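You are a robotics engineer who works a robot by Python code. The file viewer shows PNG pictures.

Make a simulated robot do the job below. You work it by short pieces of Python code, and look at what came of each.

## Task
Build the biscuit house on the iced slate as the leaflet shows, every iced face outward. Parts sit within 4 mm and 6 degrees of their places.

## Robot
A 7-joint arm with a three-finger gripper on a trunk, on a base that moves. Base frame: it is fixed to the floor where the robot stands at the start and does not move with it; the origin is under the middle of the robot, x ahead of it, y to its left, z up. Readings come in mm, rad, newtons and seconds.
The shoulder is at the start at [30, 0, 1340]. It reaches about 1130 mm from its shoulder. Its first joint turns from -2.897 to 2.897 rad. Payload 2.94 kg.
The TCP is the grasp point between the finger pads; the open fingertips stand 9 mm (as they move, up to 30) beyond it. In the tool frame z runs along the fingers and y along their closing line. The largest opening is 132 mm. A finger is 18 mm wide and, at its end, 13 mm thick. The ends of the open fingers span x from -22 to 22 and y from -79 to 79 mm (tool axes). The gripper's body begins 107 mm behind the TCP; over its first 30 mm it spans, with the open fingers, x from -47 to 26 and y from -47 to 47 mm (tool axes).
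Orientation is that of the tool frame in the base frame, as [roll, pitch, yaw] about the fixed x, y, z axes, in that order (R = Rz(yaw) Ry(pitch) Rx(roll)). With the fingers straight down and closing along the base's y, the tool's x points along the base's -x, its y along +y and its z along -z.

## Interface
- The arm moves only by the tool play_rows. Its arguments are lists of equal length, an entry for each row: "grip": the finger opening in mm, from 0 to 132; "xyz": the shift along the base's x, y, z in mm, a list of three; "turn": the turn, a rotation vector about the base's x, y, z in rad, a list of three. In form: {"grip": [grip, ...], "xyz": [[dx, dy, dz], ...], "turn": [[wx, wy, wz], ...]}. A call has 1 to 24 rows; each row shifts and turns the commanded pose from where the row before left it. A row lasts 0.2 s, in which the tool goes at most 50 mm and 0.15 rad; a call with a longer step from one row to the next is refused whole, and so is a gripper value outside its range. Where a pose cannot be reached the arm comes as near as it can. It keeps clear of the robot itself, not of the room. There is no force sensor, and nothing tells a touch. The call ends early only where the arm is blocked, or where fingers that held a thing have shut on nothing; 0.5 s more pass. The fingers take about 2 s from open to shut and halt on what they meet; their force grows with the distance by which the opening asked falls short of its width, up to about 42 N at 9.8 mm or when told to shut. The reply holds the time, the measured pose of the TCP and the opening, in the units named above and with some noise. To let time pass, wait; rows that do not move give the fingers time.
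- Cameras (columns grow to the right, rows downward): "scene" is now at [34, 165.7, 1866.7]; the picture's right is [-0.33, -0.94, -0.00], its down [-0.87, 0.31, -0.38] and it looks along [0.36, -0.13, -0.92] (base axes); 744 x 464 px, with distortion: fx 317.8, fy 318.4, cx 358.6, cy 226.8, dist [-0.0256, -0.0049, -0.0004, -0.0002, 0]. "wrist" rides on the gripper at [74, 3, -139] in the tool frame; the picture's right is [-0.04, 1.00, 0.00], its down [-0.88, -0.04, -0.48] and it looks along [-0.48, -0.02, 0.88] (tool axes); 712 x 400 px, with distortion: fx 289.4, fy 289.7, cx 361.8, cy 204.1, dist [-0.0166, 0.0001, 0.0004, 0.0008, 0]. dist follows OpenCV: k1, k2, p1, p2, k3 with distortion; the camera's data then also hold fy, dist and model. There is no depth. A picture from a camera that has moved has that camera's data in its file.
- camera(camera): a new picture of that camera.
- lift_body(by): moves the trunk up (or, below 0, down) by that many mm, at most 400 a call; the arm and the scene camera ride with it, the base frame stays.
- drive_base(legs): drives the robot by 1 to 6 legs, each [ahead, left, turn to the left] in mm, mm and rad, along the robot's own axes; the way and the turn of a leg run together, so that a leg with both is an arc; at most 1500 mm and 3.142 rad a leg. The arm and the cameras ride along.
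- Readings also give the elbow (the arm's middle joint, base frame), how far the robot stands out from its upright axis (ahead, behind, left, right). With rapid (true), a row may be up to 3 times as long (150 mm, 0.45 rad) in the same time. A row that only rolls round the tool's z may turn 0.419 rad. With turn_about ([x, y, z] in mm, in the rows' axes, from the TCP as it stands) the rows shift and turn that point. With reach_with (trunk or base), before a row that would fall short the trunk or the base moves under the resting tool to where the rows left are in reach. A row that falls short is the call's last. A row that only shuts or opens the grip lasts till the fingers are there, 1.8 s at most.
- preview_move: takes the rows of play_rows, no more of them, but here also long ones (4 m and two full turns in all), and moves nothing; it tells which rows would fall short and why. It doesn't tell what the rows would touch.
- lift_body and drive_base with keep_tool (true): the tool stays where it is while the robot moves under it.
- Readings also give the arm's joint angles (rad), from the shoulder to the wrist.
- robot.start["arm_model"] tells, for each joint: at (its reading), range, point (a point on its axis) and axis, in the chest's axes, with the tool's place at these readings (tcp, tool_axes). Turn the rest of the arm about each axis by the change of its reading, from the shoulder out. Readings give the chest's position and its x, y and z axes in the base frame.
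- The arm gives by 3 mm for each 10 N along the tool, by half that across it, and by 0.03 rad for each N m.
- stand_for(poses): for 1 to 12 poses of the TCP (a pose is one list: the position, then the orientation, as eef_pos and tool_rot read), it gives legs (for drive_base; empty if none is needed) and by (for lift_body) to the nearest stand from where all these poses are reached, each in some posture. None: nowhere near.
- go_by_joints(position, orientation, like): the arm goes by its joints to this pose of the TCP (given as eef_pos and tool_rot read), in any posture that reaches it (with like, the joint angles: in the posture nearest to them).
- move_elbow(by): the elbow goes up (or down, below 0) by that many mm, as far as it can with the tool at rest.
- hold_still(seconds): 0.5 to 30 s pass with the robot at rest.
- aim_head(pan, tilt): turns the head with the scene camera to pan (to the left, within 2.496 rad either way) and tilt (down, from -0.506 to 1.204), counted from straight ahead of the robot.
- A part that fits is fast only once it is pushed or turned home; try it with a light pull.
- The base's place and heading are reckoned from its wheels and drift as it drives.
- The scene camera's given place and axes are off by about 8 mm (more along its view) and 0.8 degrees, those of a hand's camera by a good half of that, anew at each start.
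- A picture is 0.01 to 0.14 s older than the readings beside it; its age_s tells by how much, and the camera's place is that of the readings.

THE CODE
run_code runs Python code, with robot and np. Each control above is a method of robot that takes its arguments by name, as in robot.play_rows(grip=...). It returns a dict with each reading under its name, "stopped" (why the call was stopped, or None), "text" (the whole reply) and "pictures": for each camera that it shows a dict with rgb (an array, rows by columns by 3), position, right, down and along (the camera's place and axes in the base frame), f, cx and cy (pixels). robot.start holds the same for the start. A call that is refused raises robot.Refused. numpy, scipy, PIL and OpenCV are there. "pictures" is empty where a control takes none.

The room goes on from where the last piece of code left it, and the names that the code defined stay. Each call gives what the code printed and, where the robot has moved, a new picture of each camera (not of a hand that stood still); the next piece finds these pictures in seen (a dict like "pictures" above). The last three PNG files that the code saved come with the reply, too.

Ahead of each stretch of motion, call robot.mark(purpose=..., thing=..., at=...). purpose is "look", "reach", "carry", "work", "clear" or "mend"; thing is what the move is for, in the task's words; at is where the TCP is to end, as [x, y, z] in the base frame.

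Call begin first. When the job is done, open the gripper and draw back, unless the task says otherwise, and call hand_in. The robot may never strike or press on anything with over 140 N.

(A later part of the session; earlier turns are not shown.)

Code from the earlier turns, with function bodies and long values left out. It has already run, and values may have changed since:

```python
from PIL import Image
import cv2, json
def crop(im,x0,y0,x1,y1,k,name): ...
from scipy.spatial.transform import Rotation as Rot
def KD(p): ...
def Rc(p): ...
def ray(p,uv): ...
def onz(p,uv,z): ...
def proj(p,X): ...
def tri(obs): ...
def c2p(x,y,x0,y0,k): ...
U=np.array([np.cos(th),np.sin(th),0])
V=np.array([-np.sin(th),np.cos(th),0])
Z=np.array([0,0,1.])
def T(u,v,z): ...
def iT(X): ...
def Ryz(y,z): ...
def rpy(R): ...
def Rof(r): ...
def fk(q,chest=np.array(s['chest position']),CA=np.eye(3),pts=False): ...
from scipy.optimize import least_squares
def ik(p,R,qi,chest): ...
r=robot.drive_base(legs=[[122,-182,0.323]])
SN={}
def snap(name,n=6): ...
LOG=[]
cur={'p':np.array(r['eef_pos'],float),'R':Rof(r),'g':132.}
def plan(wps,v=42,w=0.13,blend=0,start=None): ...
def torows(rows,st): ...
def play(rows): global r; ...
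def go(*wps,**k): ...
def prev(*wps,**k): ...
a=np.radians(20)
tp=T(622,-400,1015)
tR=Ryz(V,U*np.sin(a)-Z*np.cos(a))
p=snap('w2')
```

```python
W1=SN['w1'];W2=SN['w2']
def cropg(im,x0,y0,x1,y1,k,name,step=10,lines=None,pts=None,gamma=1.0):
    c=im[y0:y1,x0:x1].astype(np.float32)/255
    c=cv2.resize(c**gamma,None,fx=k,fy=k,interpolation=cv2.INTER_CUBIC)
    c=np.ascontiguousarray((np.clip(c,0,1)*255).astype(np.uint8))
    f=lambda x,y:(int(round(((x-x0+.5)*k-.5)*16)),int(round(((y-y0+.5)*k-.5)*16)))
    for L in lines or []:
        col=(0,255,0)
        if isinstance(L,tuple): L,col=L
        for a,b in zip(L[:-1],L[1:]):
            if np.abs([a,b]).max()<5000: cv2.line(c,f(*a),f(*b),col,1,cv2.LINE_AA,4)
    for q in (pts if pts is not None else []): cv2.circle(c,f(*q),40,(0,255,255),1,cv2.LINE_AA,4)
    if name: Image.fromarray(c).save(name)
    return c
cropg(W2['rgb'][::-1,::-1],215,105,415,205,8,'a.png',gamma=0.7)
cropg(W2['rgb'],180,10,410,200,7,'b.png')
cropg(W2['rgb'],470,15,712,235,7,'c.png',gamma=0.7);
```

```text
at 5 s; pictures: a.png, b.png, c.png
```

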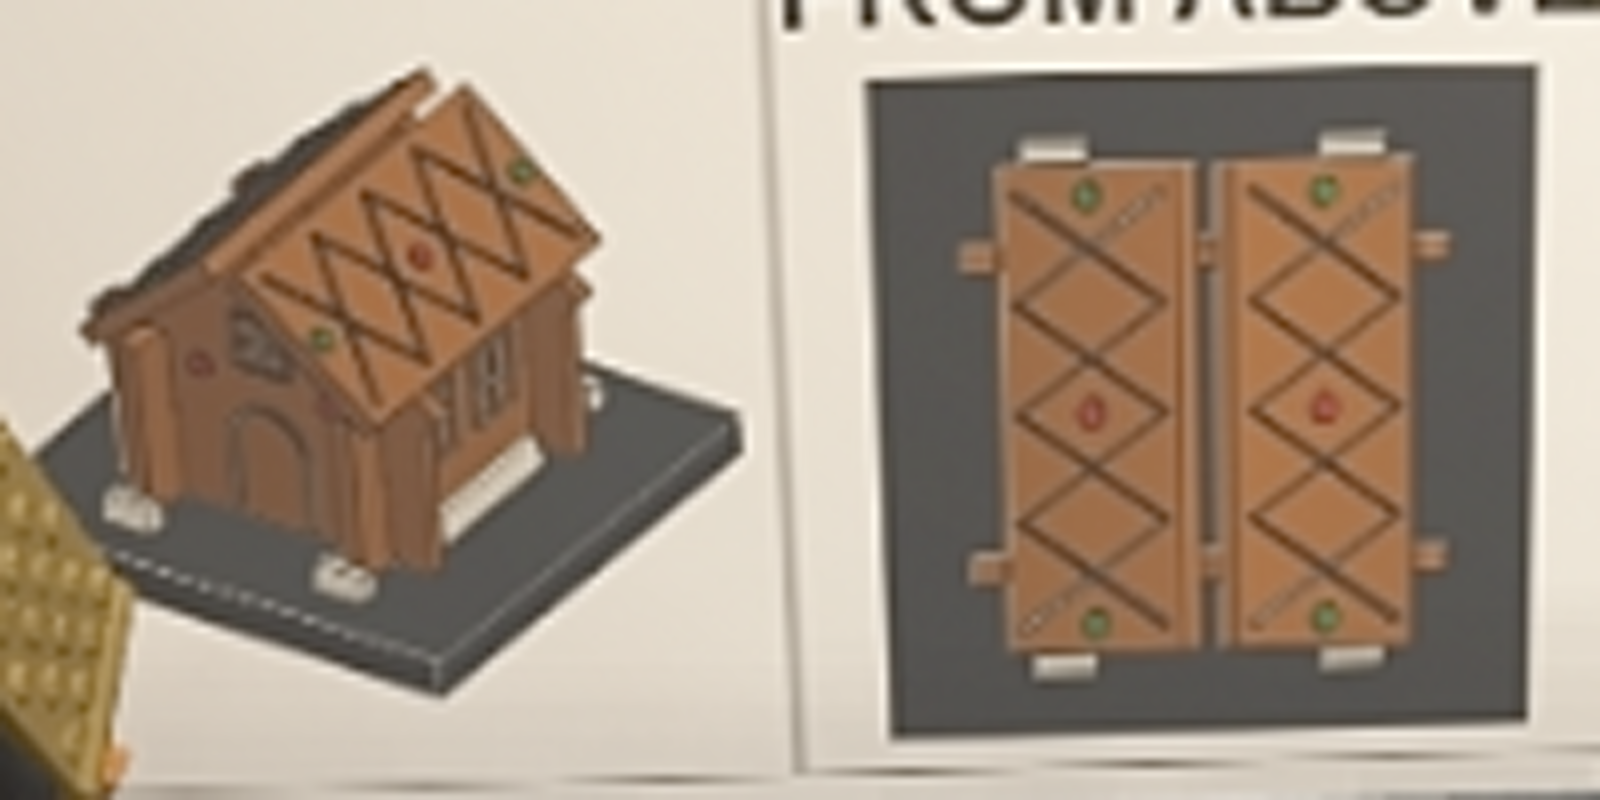

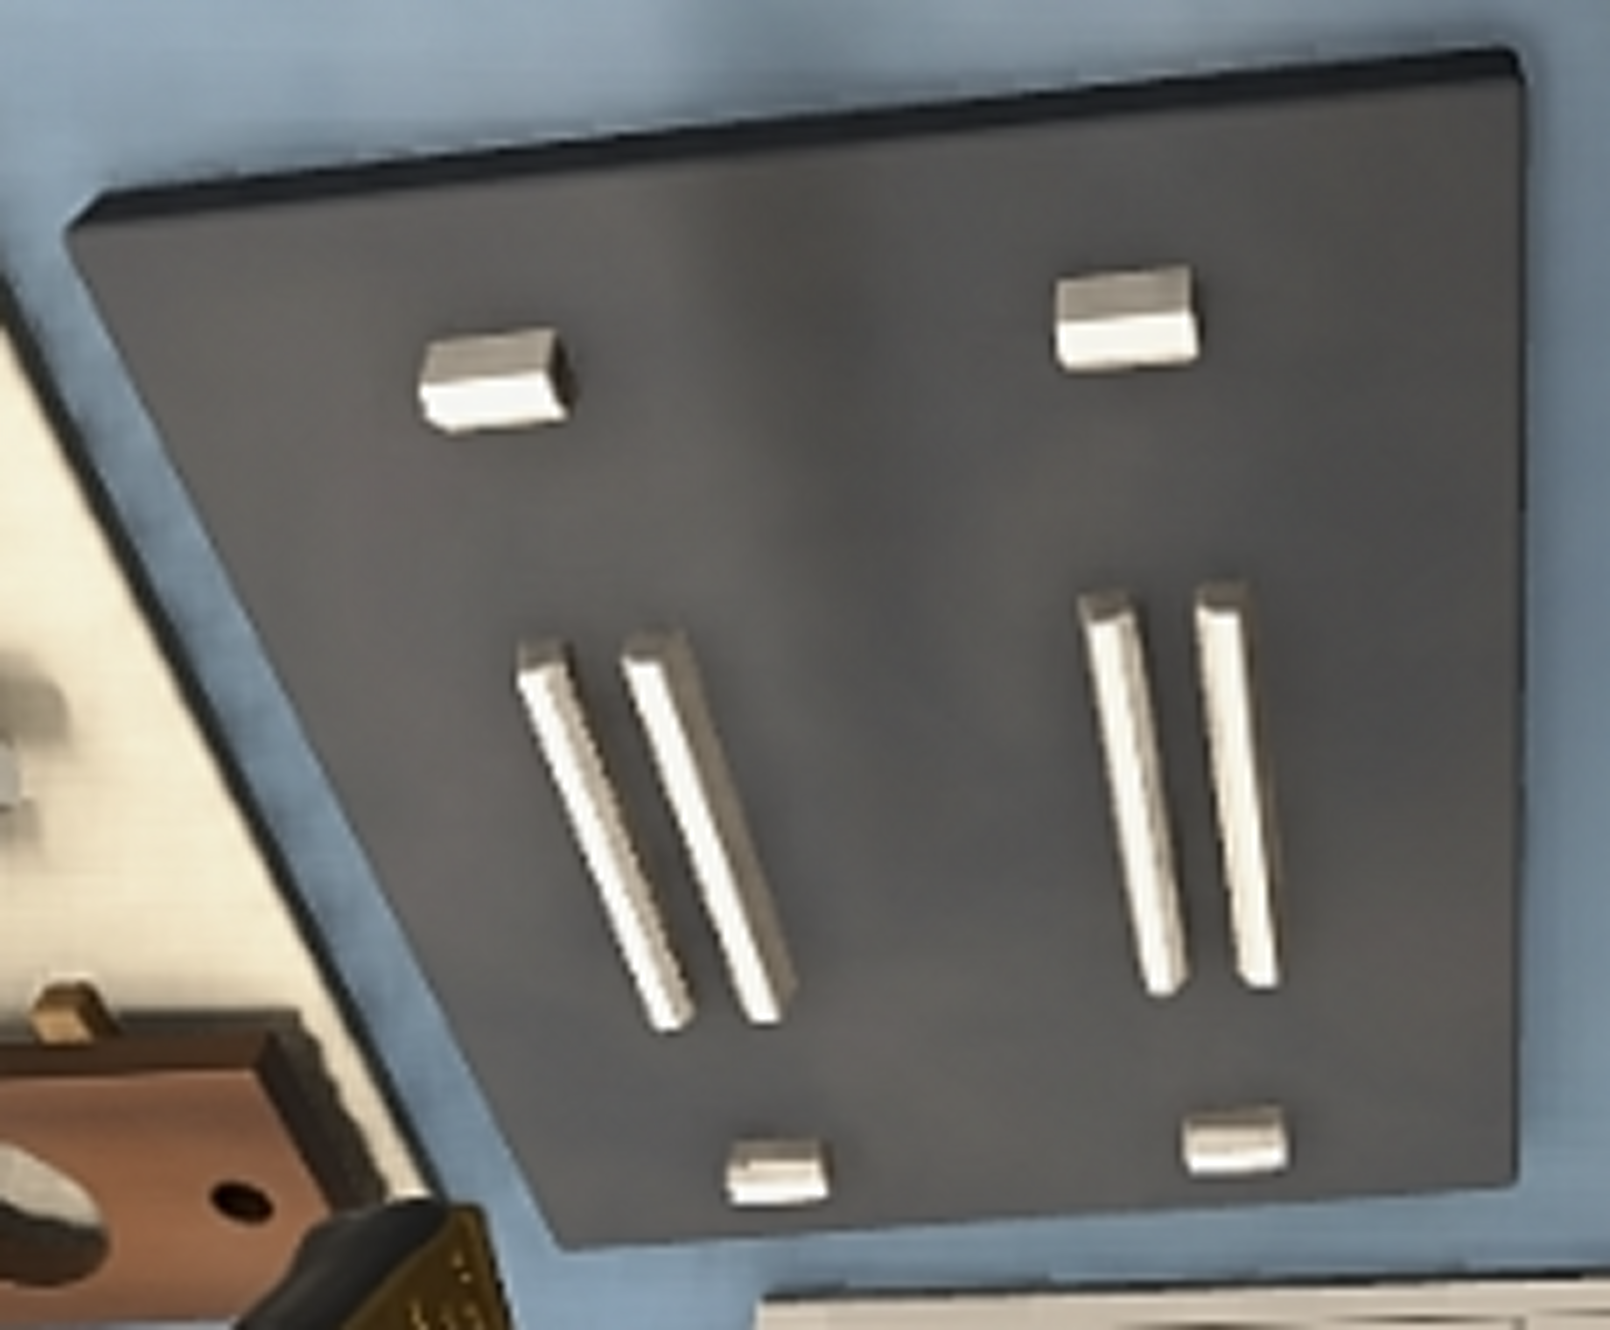

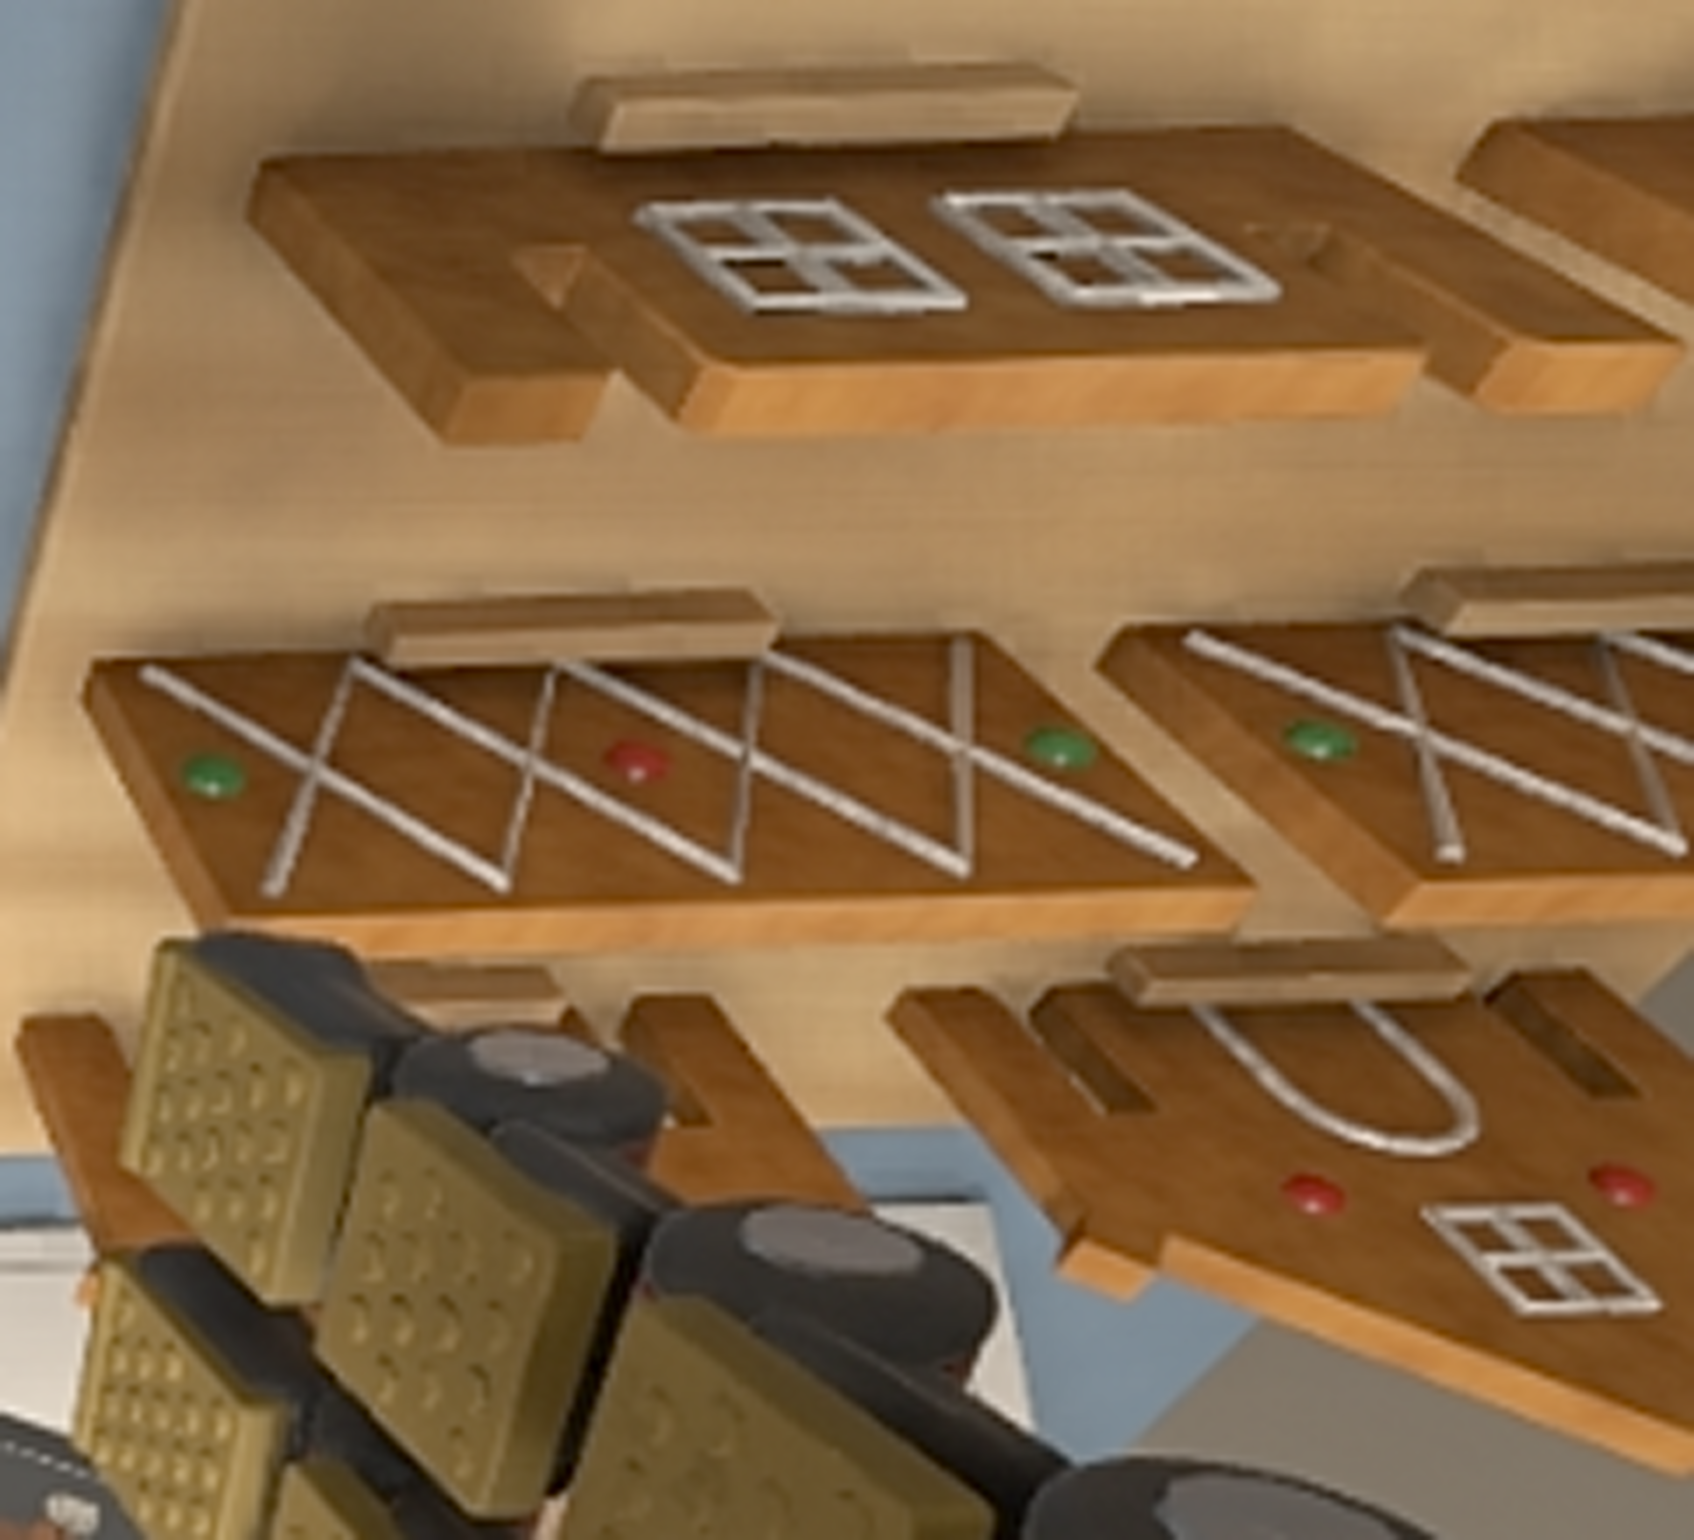

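```python
A1=lambda x,y:c2p(x,y,390,170,5);B2=lambda x,y:c2p(x,y,180,10,7);C2=lambda x,y:c2p(x,y,470,15,7)
for a,b in [((75,150),(66,235)),((80,563),(562,1250)),((552,535),(1518,1185))]:
    X,e=tri([(W1,A1(*a)),(W2,B2(*b))]);print(iT(X),e)
zs=862
for n,b in dict(FR=(66,235),FL=(1526,76),BL=(1518,1185),BR=(562,1250)).items(): print(n,iT(onz(W2,B2(*b),zs)))
for z in (850,852,854): print('FL bottom',iT(onz(W2,B2(1512,45),z)),iT(onz(W2,B2(103,192),z)))
def onplane(p,uv,P0,n):
    o,d=ray(p,uv);return o+d*((P0-o)@n)/(d@n)
zr=858
for nm,b0,b1,others in [('wall',(265,160),(1288,126),[(470,377),(612,372),(710,365),(1425,345),(1520,343),(1682,343),(512,250),(585,245)]),('roof',(92,662),(975,630),[(225,915),(1255,885)]),('gable',(905,990),(1585,970),[(975,988),(1055,987),(1520,970),(1155,1110),(1640,1095),(1075,1237),(1155,1265),(1168,1235),(1085,1212)])]:
    a=onz(W2,C2(*b0),zr);b=onz(W2,C2(*b1),zr);print(nm,iT(a),iT(b),np.linalg.norm(a-b))
    n=np.cross(b-a,Z)
    for o in others: print('   ',iT(onplane(W2,C2(*o),a,n)-a))
```

```text
[ 580.759 -532.108  872.064] [1.8182058018592415, 1.8182058018589982]
[ 746.861 -525.068  873.604] [0.6933424447511944, 0.693342444751285]
[ 735.377 -359.829  879.78 ] [0.5145277242150834, 0.5145277242149648]
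FR [ 585.801 -538.546  862.   ]
FL [ 578.149 -364.361  862.   ]
BL [ 753.11  -357.289  862.   ]
BR [ 759.21  -531.388  862.   ]
FL bottom [ 578.278 -364.832  850.   ] [ 585.065 -538.241  850.   ]
FL bottom [ 577.723 -365.043  852.   ] [ 584.46  -537.188  852.   ]
FL bottom [ 577.167 -365.254  854.   ] [ 583.854 -536.134  854.   ]
wall [ 596.17  -269.614  858.   ] [ 596.681 -144.35   858.   ] 125.26484722642567
    [-0.002 -0.568 60.705]
    [ 0.057 13.863 60.734]
    [ 0.099 24.249 59.93 ]
    [ 0.398 97.532 60.517]
    [  0.438 107.32   60.665]
    [  0.504 123.48   61.645]
    [ 0.07  17.22  29.541]
    [ 0.105 25.7   28.888]
roof [ 663.672 -272.848  858.   ] [ 664.239 -143.639  858.   ] 129.2100899731621
    [-0.004 -0.915 60.22 ]
    [  0.565 128.87   61.595]
gable [ 732.748 -115.521  858.   ] [734.052   3.318 858.   ] 118.84580998778164
    [ 0.133 12.088  0.033]
    [ 0.282 25.729  0.401]
    [  1.182 107.713  -0.485]
    [ 0.255 23.188 31.296]
    [  1.134 103.344  31.23 ]
    [-0.072 -6.594 58.406]
    [ 0.019  1.77  64.61 ]
    [ 0.084  7.635 58.606]
    [-0.021 -1.875 53.274]
at 5 s; pictures: none, as the robot has not moved
```

```python
SN['w2']['r']=LOG[-1][1];SN['w2']['cmd']=dict(cur)
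_snap=snap
def snap(name,n=6):
    p=_snap(name,n);p['r']=LOG[-1][1];p['cmd']=dict(cur);return p
RA=Ryz(-U,-Z);RB=Ryz(U,-Z);R0=Ryz(V,-Z)
tp=T(598,-218,990)
rows=plan([(tp,RA,40)],w=0.14)
print(len(rows))
robot.mark(purpose='reach',thing='first side wall',at=list(T(596,-215,925)))
play(rows[:5]);snap('w3')
play(rows[5:]);snap('w4')
cropg(SN['w3']['rgb'],0,0,712,400,2.5,'a.png');cropg(SN['w4']['rgb'],0,0,712,400,2.5,'b.png')
for n in ['w2','w3','w4']:
    p=SN[n];R=Rof(p['r']);print(R.T@(p['position']-p['r']['eef_pos']),Rot.from_matrix(R.T@Rc(p)).as_rotvec())
```

```text
12
rows 5 t 7.1 uvz [ 609.796 -321.822 1007.2  ] err [-2.204  2.345  2.617] rot err [-0.003 -0.001 -0.   ] gap 40.3 q [0.323, 0.161, 0.895, 1.682, 0.543, 0.258, -1.499]
rows 7 t 9.5 uvz [ 595.717 -216.723  992.3  ] err [-2.283  1.277  2.3  ] rot err [-0.003  0.002 -0.001] gap 40.3 q [0.04, 0.257, 0.806, 1.682, -0.002, 0.391, -1.607]
[  74.016    2.46  -139.347] [-0.382 -0.398  1.579]
[  74.854    2.786 -138.826] [-0.384 -0.397  1.579]
[  73.972    3.767 -139.173] [-0.382 -0.4    1.576]
at 10 s; pictures: scene, wrist, a.png, b.png
```

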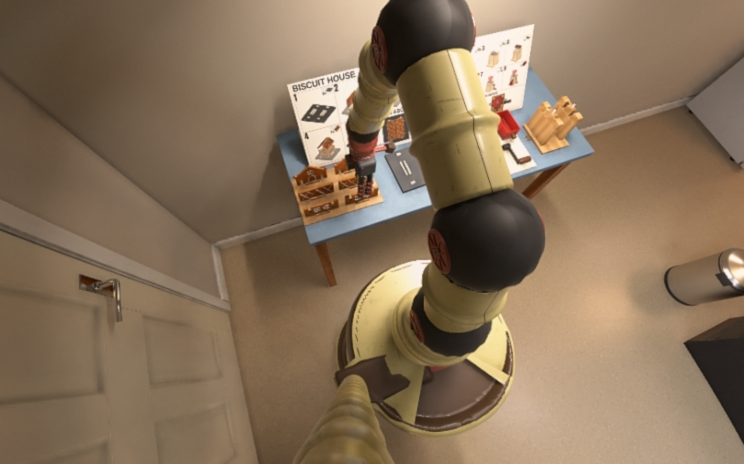

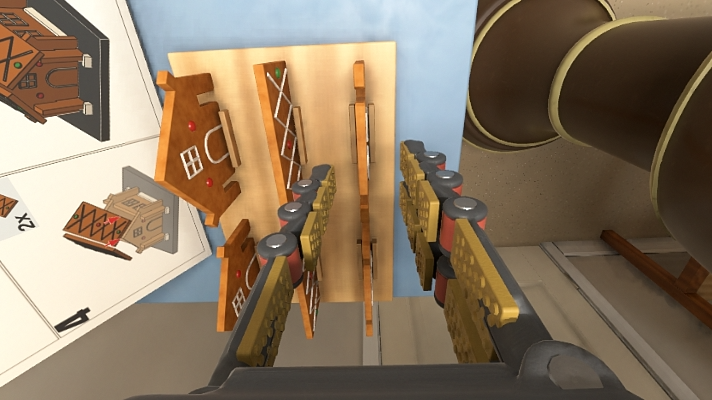

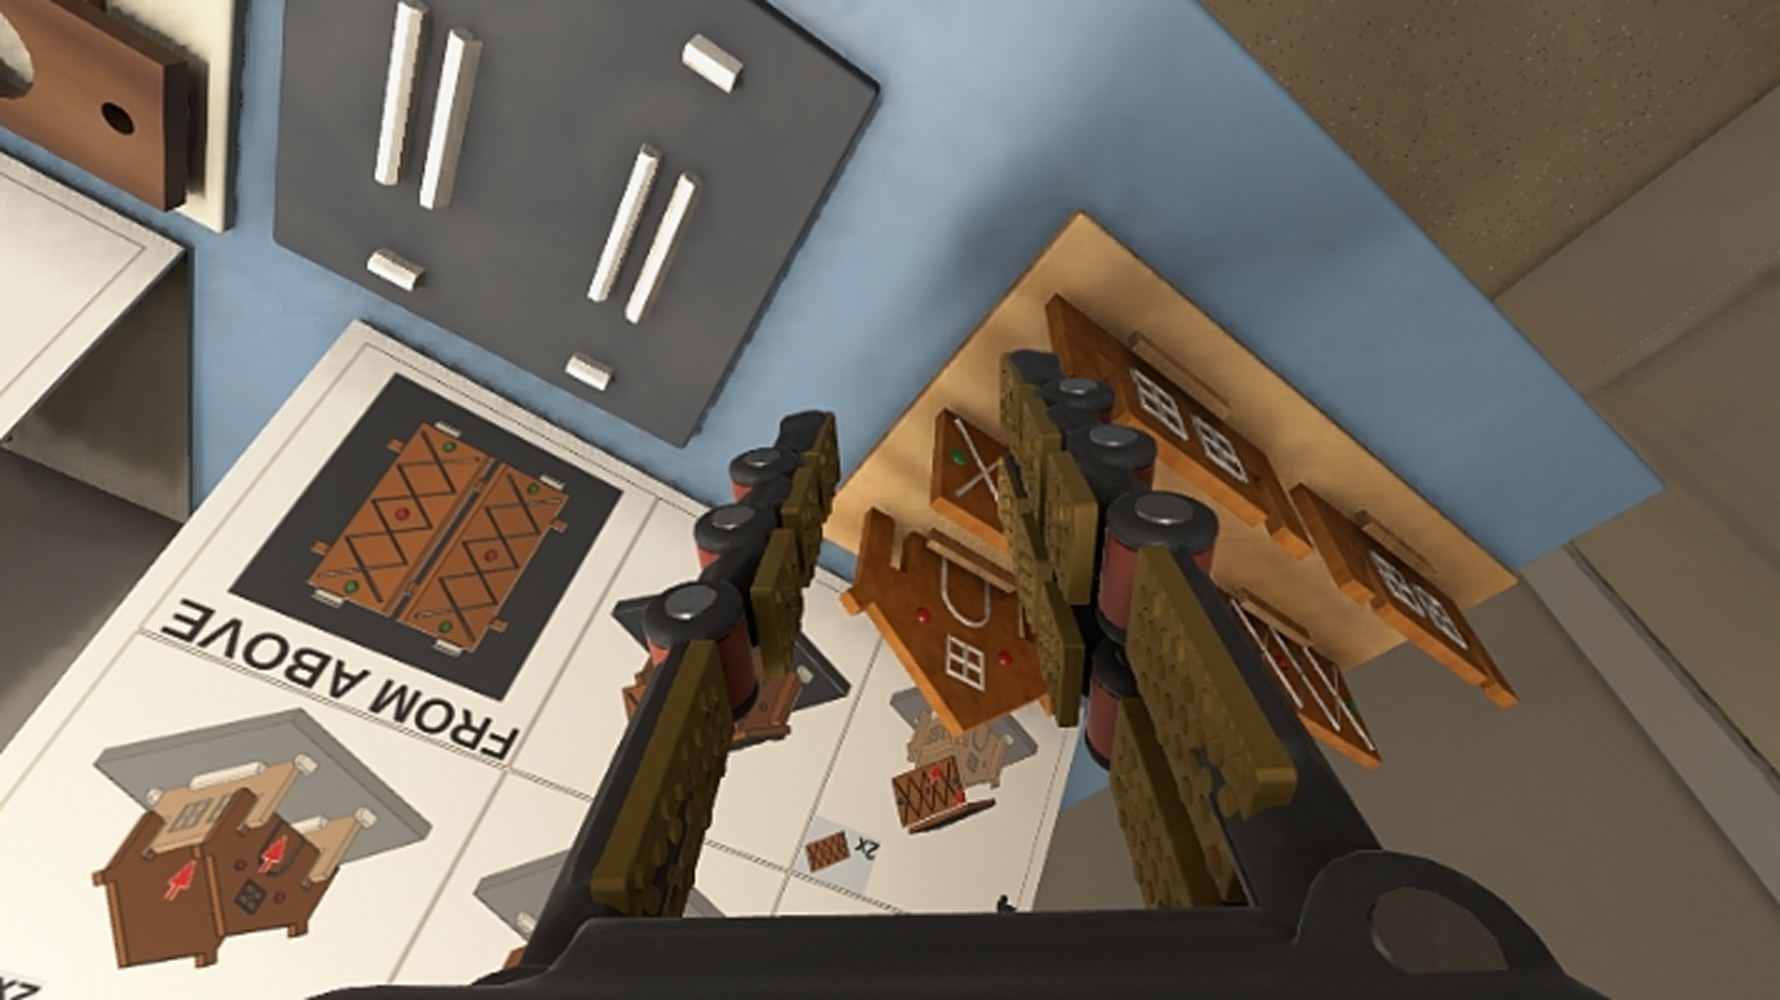

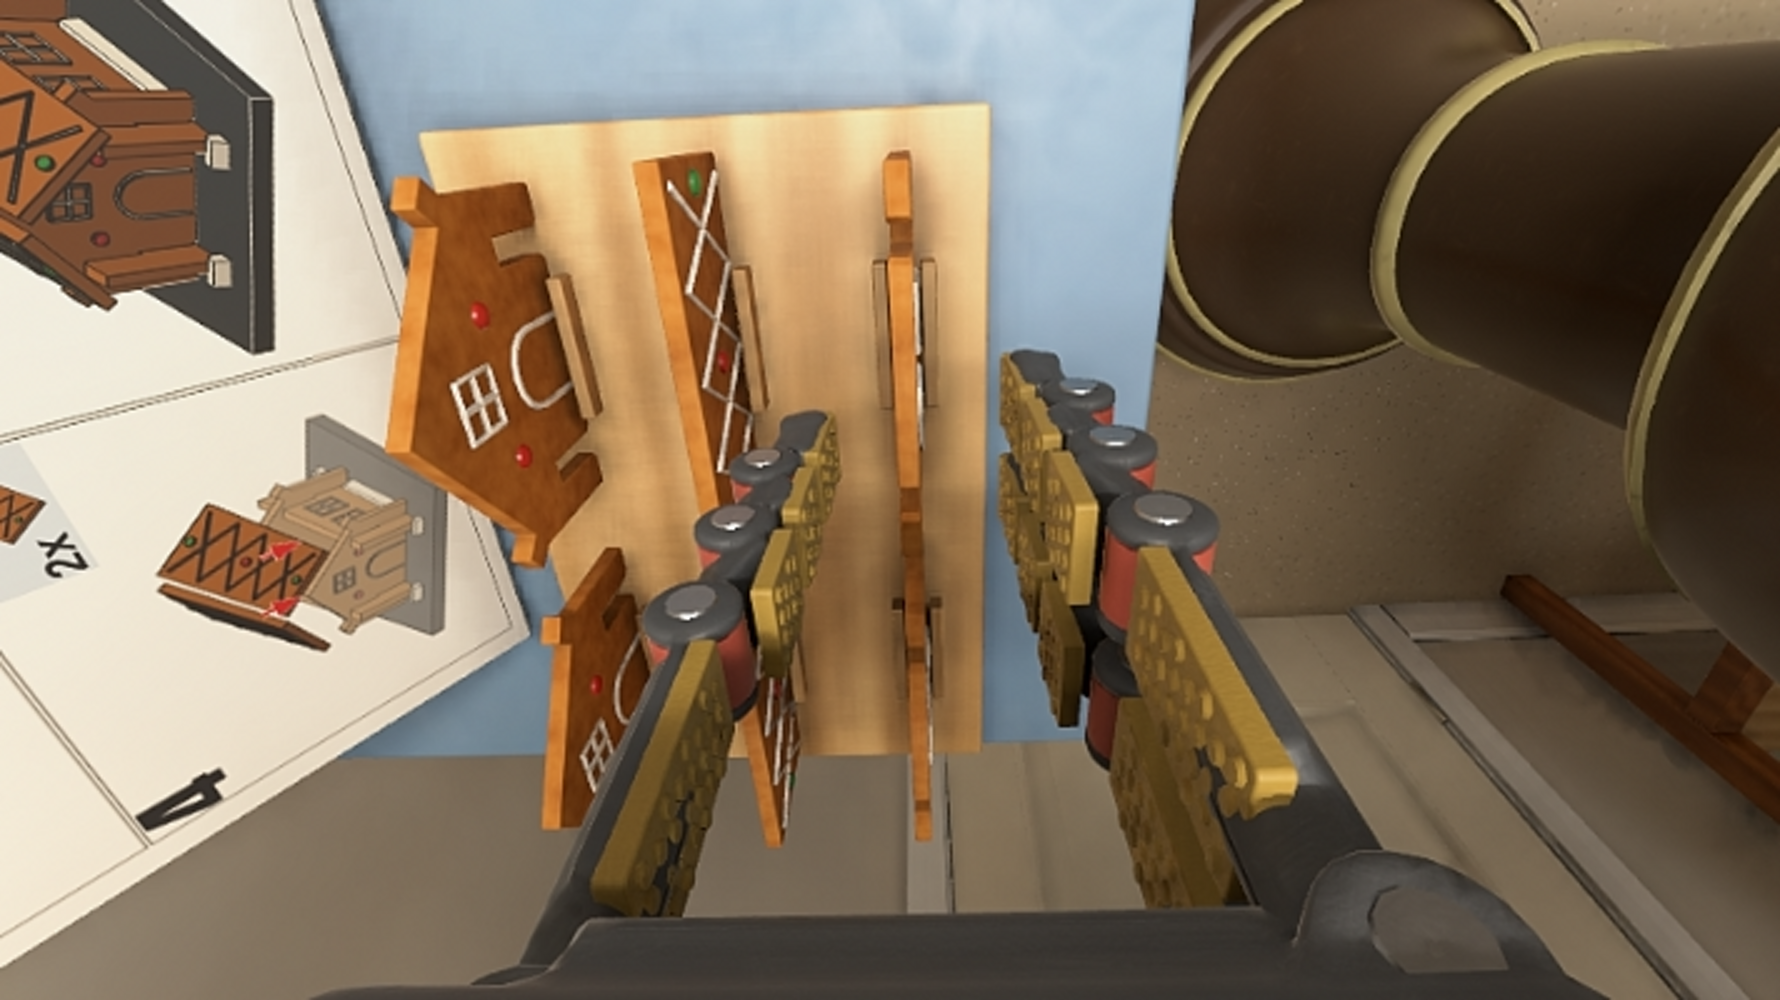

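```python
B=np.array([U,V,Z]).T   # uvz -> base
def rv(v): return Rot.from_rotvec(v).as_matrix()
PRM={};PRI={}
def par(n,v,sig=None):
    PRM[n]=float(v)
    if sig: PRI[n]=(float(v),sig)
for i in 'xyz': par('ct'+i,0,3);par('cr'+i,0,6)   # mm, mrad
def addview(n,st=0.3,sr=1.0):
    for i in 'xyz': par(n+'t'+i,0,st);par(n+'r'+i,0,sr)
def cam(n,P=None):
    P=P or PRM;p=SN[n]
    if 'Ru' not in p: p['Ru']=B.T@Rc(p);p['ou']=B.T@p['position']
    t=np.array([P['ct'+i]+P.get(n+'t'+i,0) for i in 'xyz']);w=np.array([P['cr'+i]+P.get(n+'r'+i,0) for i in 'xyz'])/1000
    return p['ou']+p['Ru']@t,p['Ru']@rv(w)
K_,D_=KD(W2)
def pc(Xc):
    x=Xc[:,0]/Xc[:,2];y=Xc[:,1]/Xc[:,2];r2=x*x+y*y;k=1+D_[0]*r2+D_[1]*r2*r2
    return np.c_[K_[0,0]*(x*k+2*D_[2]*x*y+D_[3]*(r2+2*x*x))+K_[0,2],K_[1,1]*(y*k+D_[2]*(r2+2*y*y)+2*D_[3]*x*y)+K_[1,2]]
def pj(n,X,P=None):
    o,R=cam(n,P);return pc((np.atleast_2d(X)-o)@R)
def ry(n,uv):
    o,R=cam(n);q=cv2.undistortPoints(np.array([[uv]],float),K_,D_)[0,0];d=R@np.array([q[0],q[1],1]);return o,d/np.linalg.norm(d)
def hit(n,uv,P0,nn):
    o,d=ry(n,uv);return o+d*((np.array(P0)-o)@nn)/(d@nn)
addview('w1',2,3)
for n in ['w2','w3','w4']: addview(n)
F=lambda x,y:c2p(x,y,0,0,2.5)
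obs={'sFR':{'w1':A1(75,150),'w2':B2(66,235)},'sBR':{'w1':A1(80,563),'w2':B2(562,1250),'w3':F(274,239)},'sBL':{'w1':A1(552,535),'w2':B2(1518,1185),'w3':F(683,446)},'sFL':{'w2':B2(1526,76),'w3':F(877,92)},
'rFR':{'w3':F(1081,210),'w4':F(989,104)},'rFL':{'w3':F(1517,580),'w4':F(981,751)},
'wfbr':{'w2':C2(265,160),'w3':F(1059,294),'w4':F(909,151)},'rfbr':{'w2':C2(92,662),'w3':F(945,408),'w4':F(712,152)},'gfbr':{'w2':C2(24,1018),'w3':F(873,508),'w4':F(526,183)},
'swR':{'w3':F(923,615),'w4':F(480,314)},'swL':{'w3':F(1005,658),'w4':F(523,456)},'peak':{'w3':F(962,729),'w4':F(410,451)},'green':{'w2':C2(213,777),'w3':F(958,457),'w4':F(694,182)},
'rftr':{'w2':C2(225,915),'w4':F(659,159)},'wftr':{'w2':C2(470,377),'w4':F(908,160)},'sw2':{'w2':C2(1314,1194),'w4':F(597,684)},'w2ftl':{'w3':F(1518,700),'w4':F(932,840)}}
for k,o in obs.items():
    X,_=tri([(SN[n],uv) for n,uv in o.items()])
    for i,c in zip('uvz',iT(X)): par(k+i,c)
def solve(fun,free,loss='linear'):
    free=list(free)
    def f(x):
        P=dict(PRM);P.update(zip(free,x))
        e=fun(P)
        if loss!='linear': e=np.sign(e)*np.sqrt(np.log1p(e*e/loss**2))*loss
        return np.r_[e,[(P[k]-PRI[k][0])/PRI[k][1] for k in free if k in PRI]]
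    res=least_squares(f,[PRM[k] for k in free],diff_step=None,max_nfev=25)
    PRM.update(zip(free,res.x))
    sd=np.sqrt(np.diag(np.linalg.pinv(res.jac.T@res.jac)))
    return dict(zip(free,sd)),res
def fpts(P): return np.concatenate([(pj(n,[P[k+i] for i in 'uvz'],P)[0]-uv)/0.4 for k,o in obs.items() for n,uv in o.items()])
sd,res=solve(fpts,PRM.keys())
print(np.std(fpts(PRM))*.4)
for k in PRM:
    if k[0]=='c' or k[:3] in('w1t','w1r'): print(k,round(PRM[k],2),round(sd[k],2))
for k in obs: print(k,np.array([PRM[k+i] for i in 'uvz']),np.array([sd[k+i] for i in 'uvz']))
cropg(SN['w4']['rgb'],145,50,315,240,7,'a.png',gamma=.8);cropg(SN['w4']['rgb'],290,45,470,260,7,'b.png',gamma=.8);
```

```text
0.1987670482047234
ctx -1.14 1.26
crx -1.05 2.69
cty 2.78 1.92
cry -9.78 3.31
ctz 0.12 2.22
crz -1.96 3.73
w1tx 0.26 1.79
w1rx -0.88 2.55
w1ty 1.68 1.51
w1ry 0.49 2.74
w1tz 0.61 1.81
w1rz -1.23 2.65
sFR [ 583.895 -537.222  874.138] [1.341 2.256 4.061]
sBR [ 750.213 -530.71   875.333] [2.909 2.639 4.161]
sBL [ 741.356 -364.18   877.586] [3.963 1.533 5.084]
sFL [ 577.374 -369.583  874.423] [1.615 1.08  5.769]
rFR [ 568.345 -291.867  866.704] [1.147 0.72  4.056]
rFL [570.602  -7.077 869.37 ] [1.979 4.306 4.582]
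wfbr [ 594.425 -279.381  871.725] [1.377 0.787 3.94 ]
rfbr [ 659.195 -282.505  870.906] [2.025 0.948 3.971]
gfbr [ 723.439 -276.627  870.977] [2.756 1.176 4.04 ]
swR [ 723.33  -244.377  919.639] [2.88  1.341 3.848]
swL [ 724.187 -198.219  919.135] [3.025 1.791 3.979]
peak [ 726.081 -219.904  964.109] [2.983 1.587 3.552]
green [ 658.534 -275.492  900.467] [1.998 0.961 3.714]
rftr [ 658.813 -282.856  928.448] [1.968 0.948 3.517]
wftr [ 594.696 -279.282  928.936] [1.337 0.778 3.492]
sw2 [ 722.37  -103.931  922.088] [3.199 3.044 3.999]
w2ftl [596.537 -18.658 928.771] [2.057 4.046 3.897]
at 10 s; pictures: a.png, b.png
```

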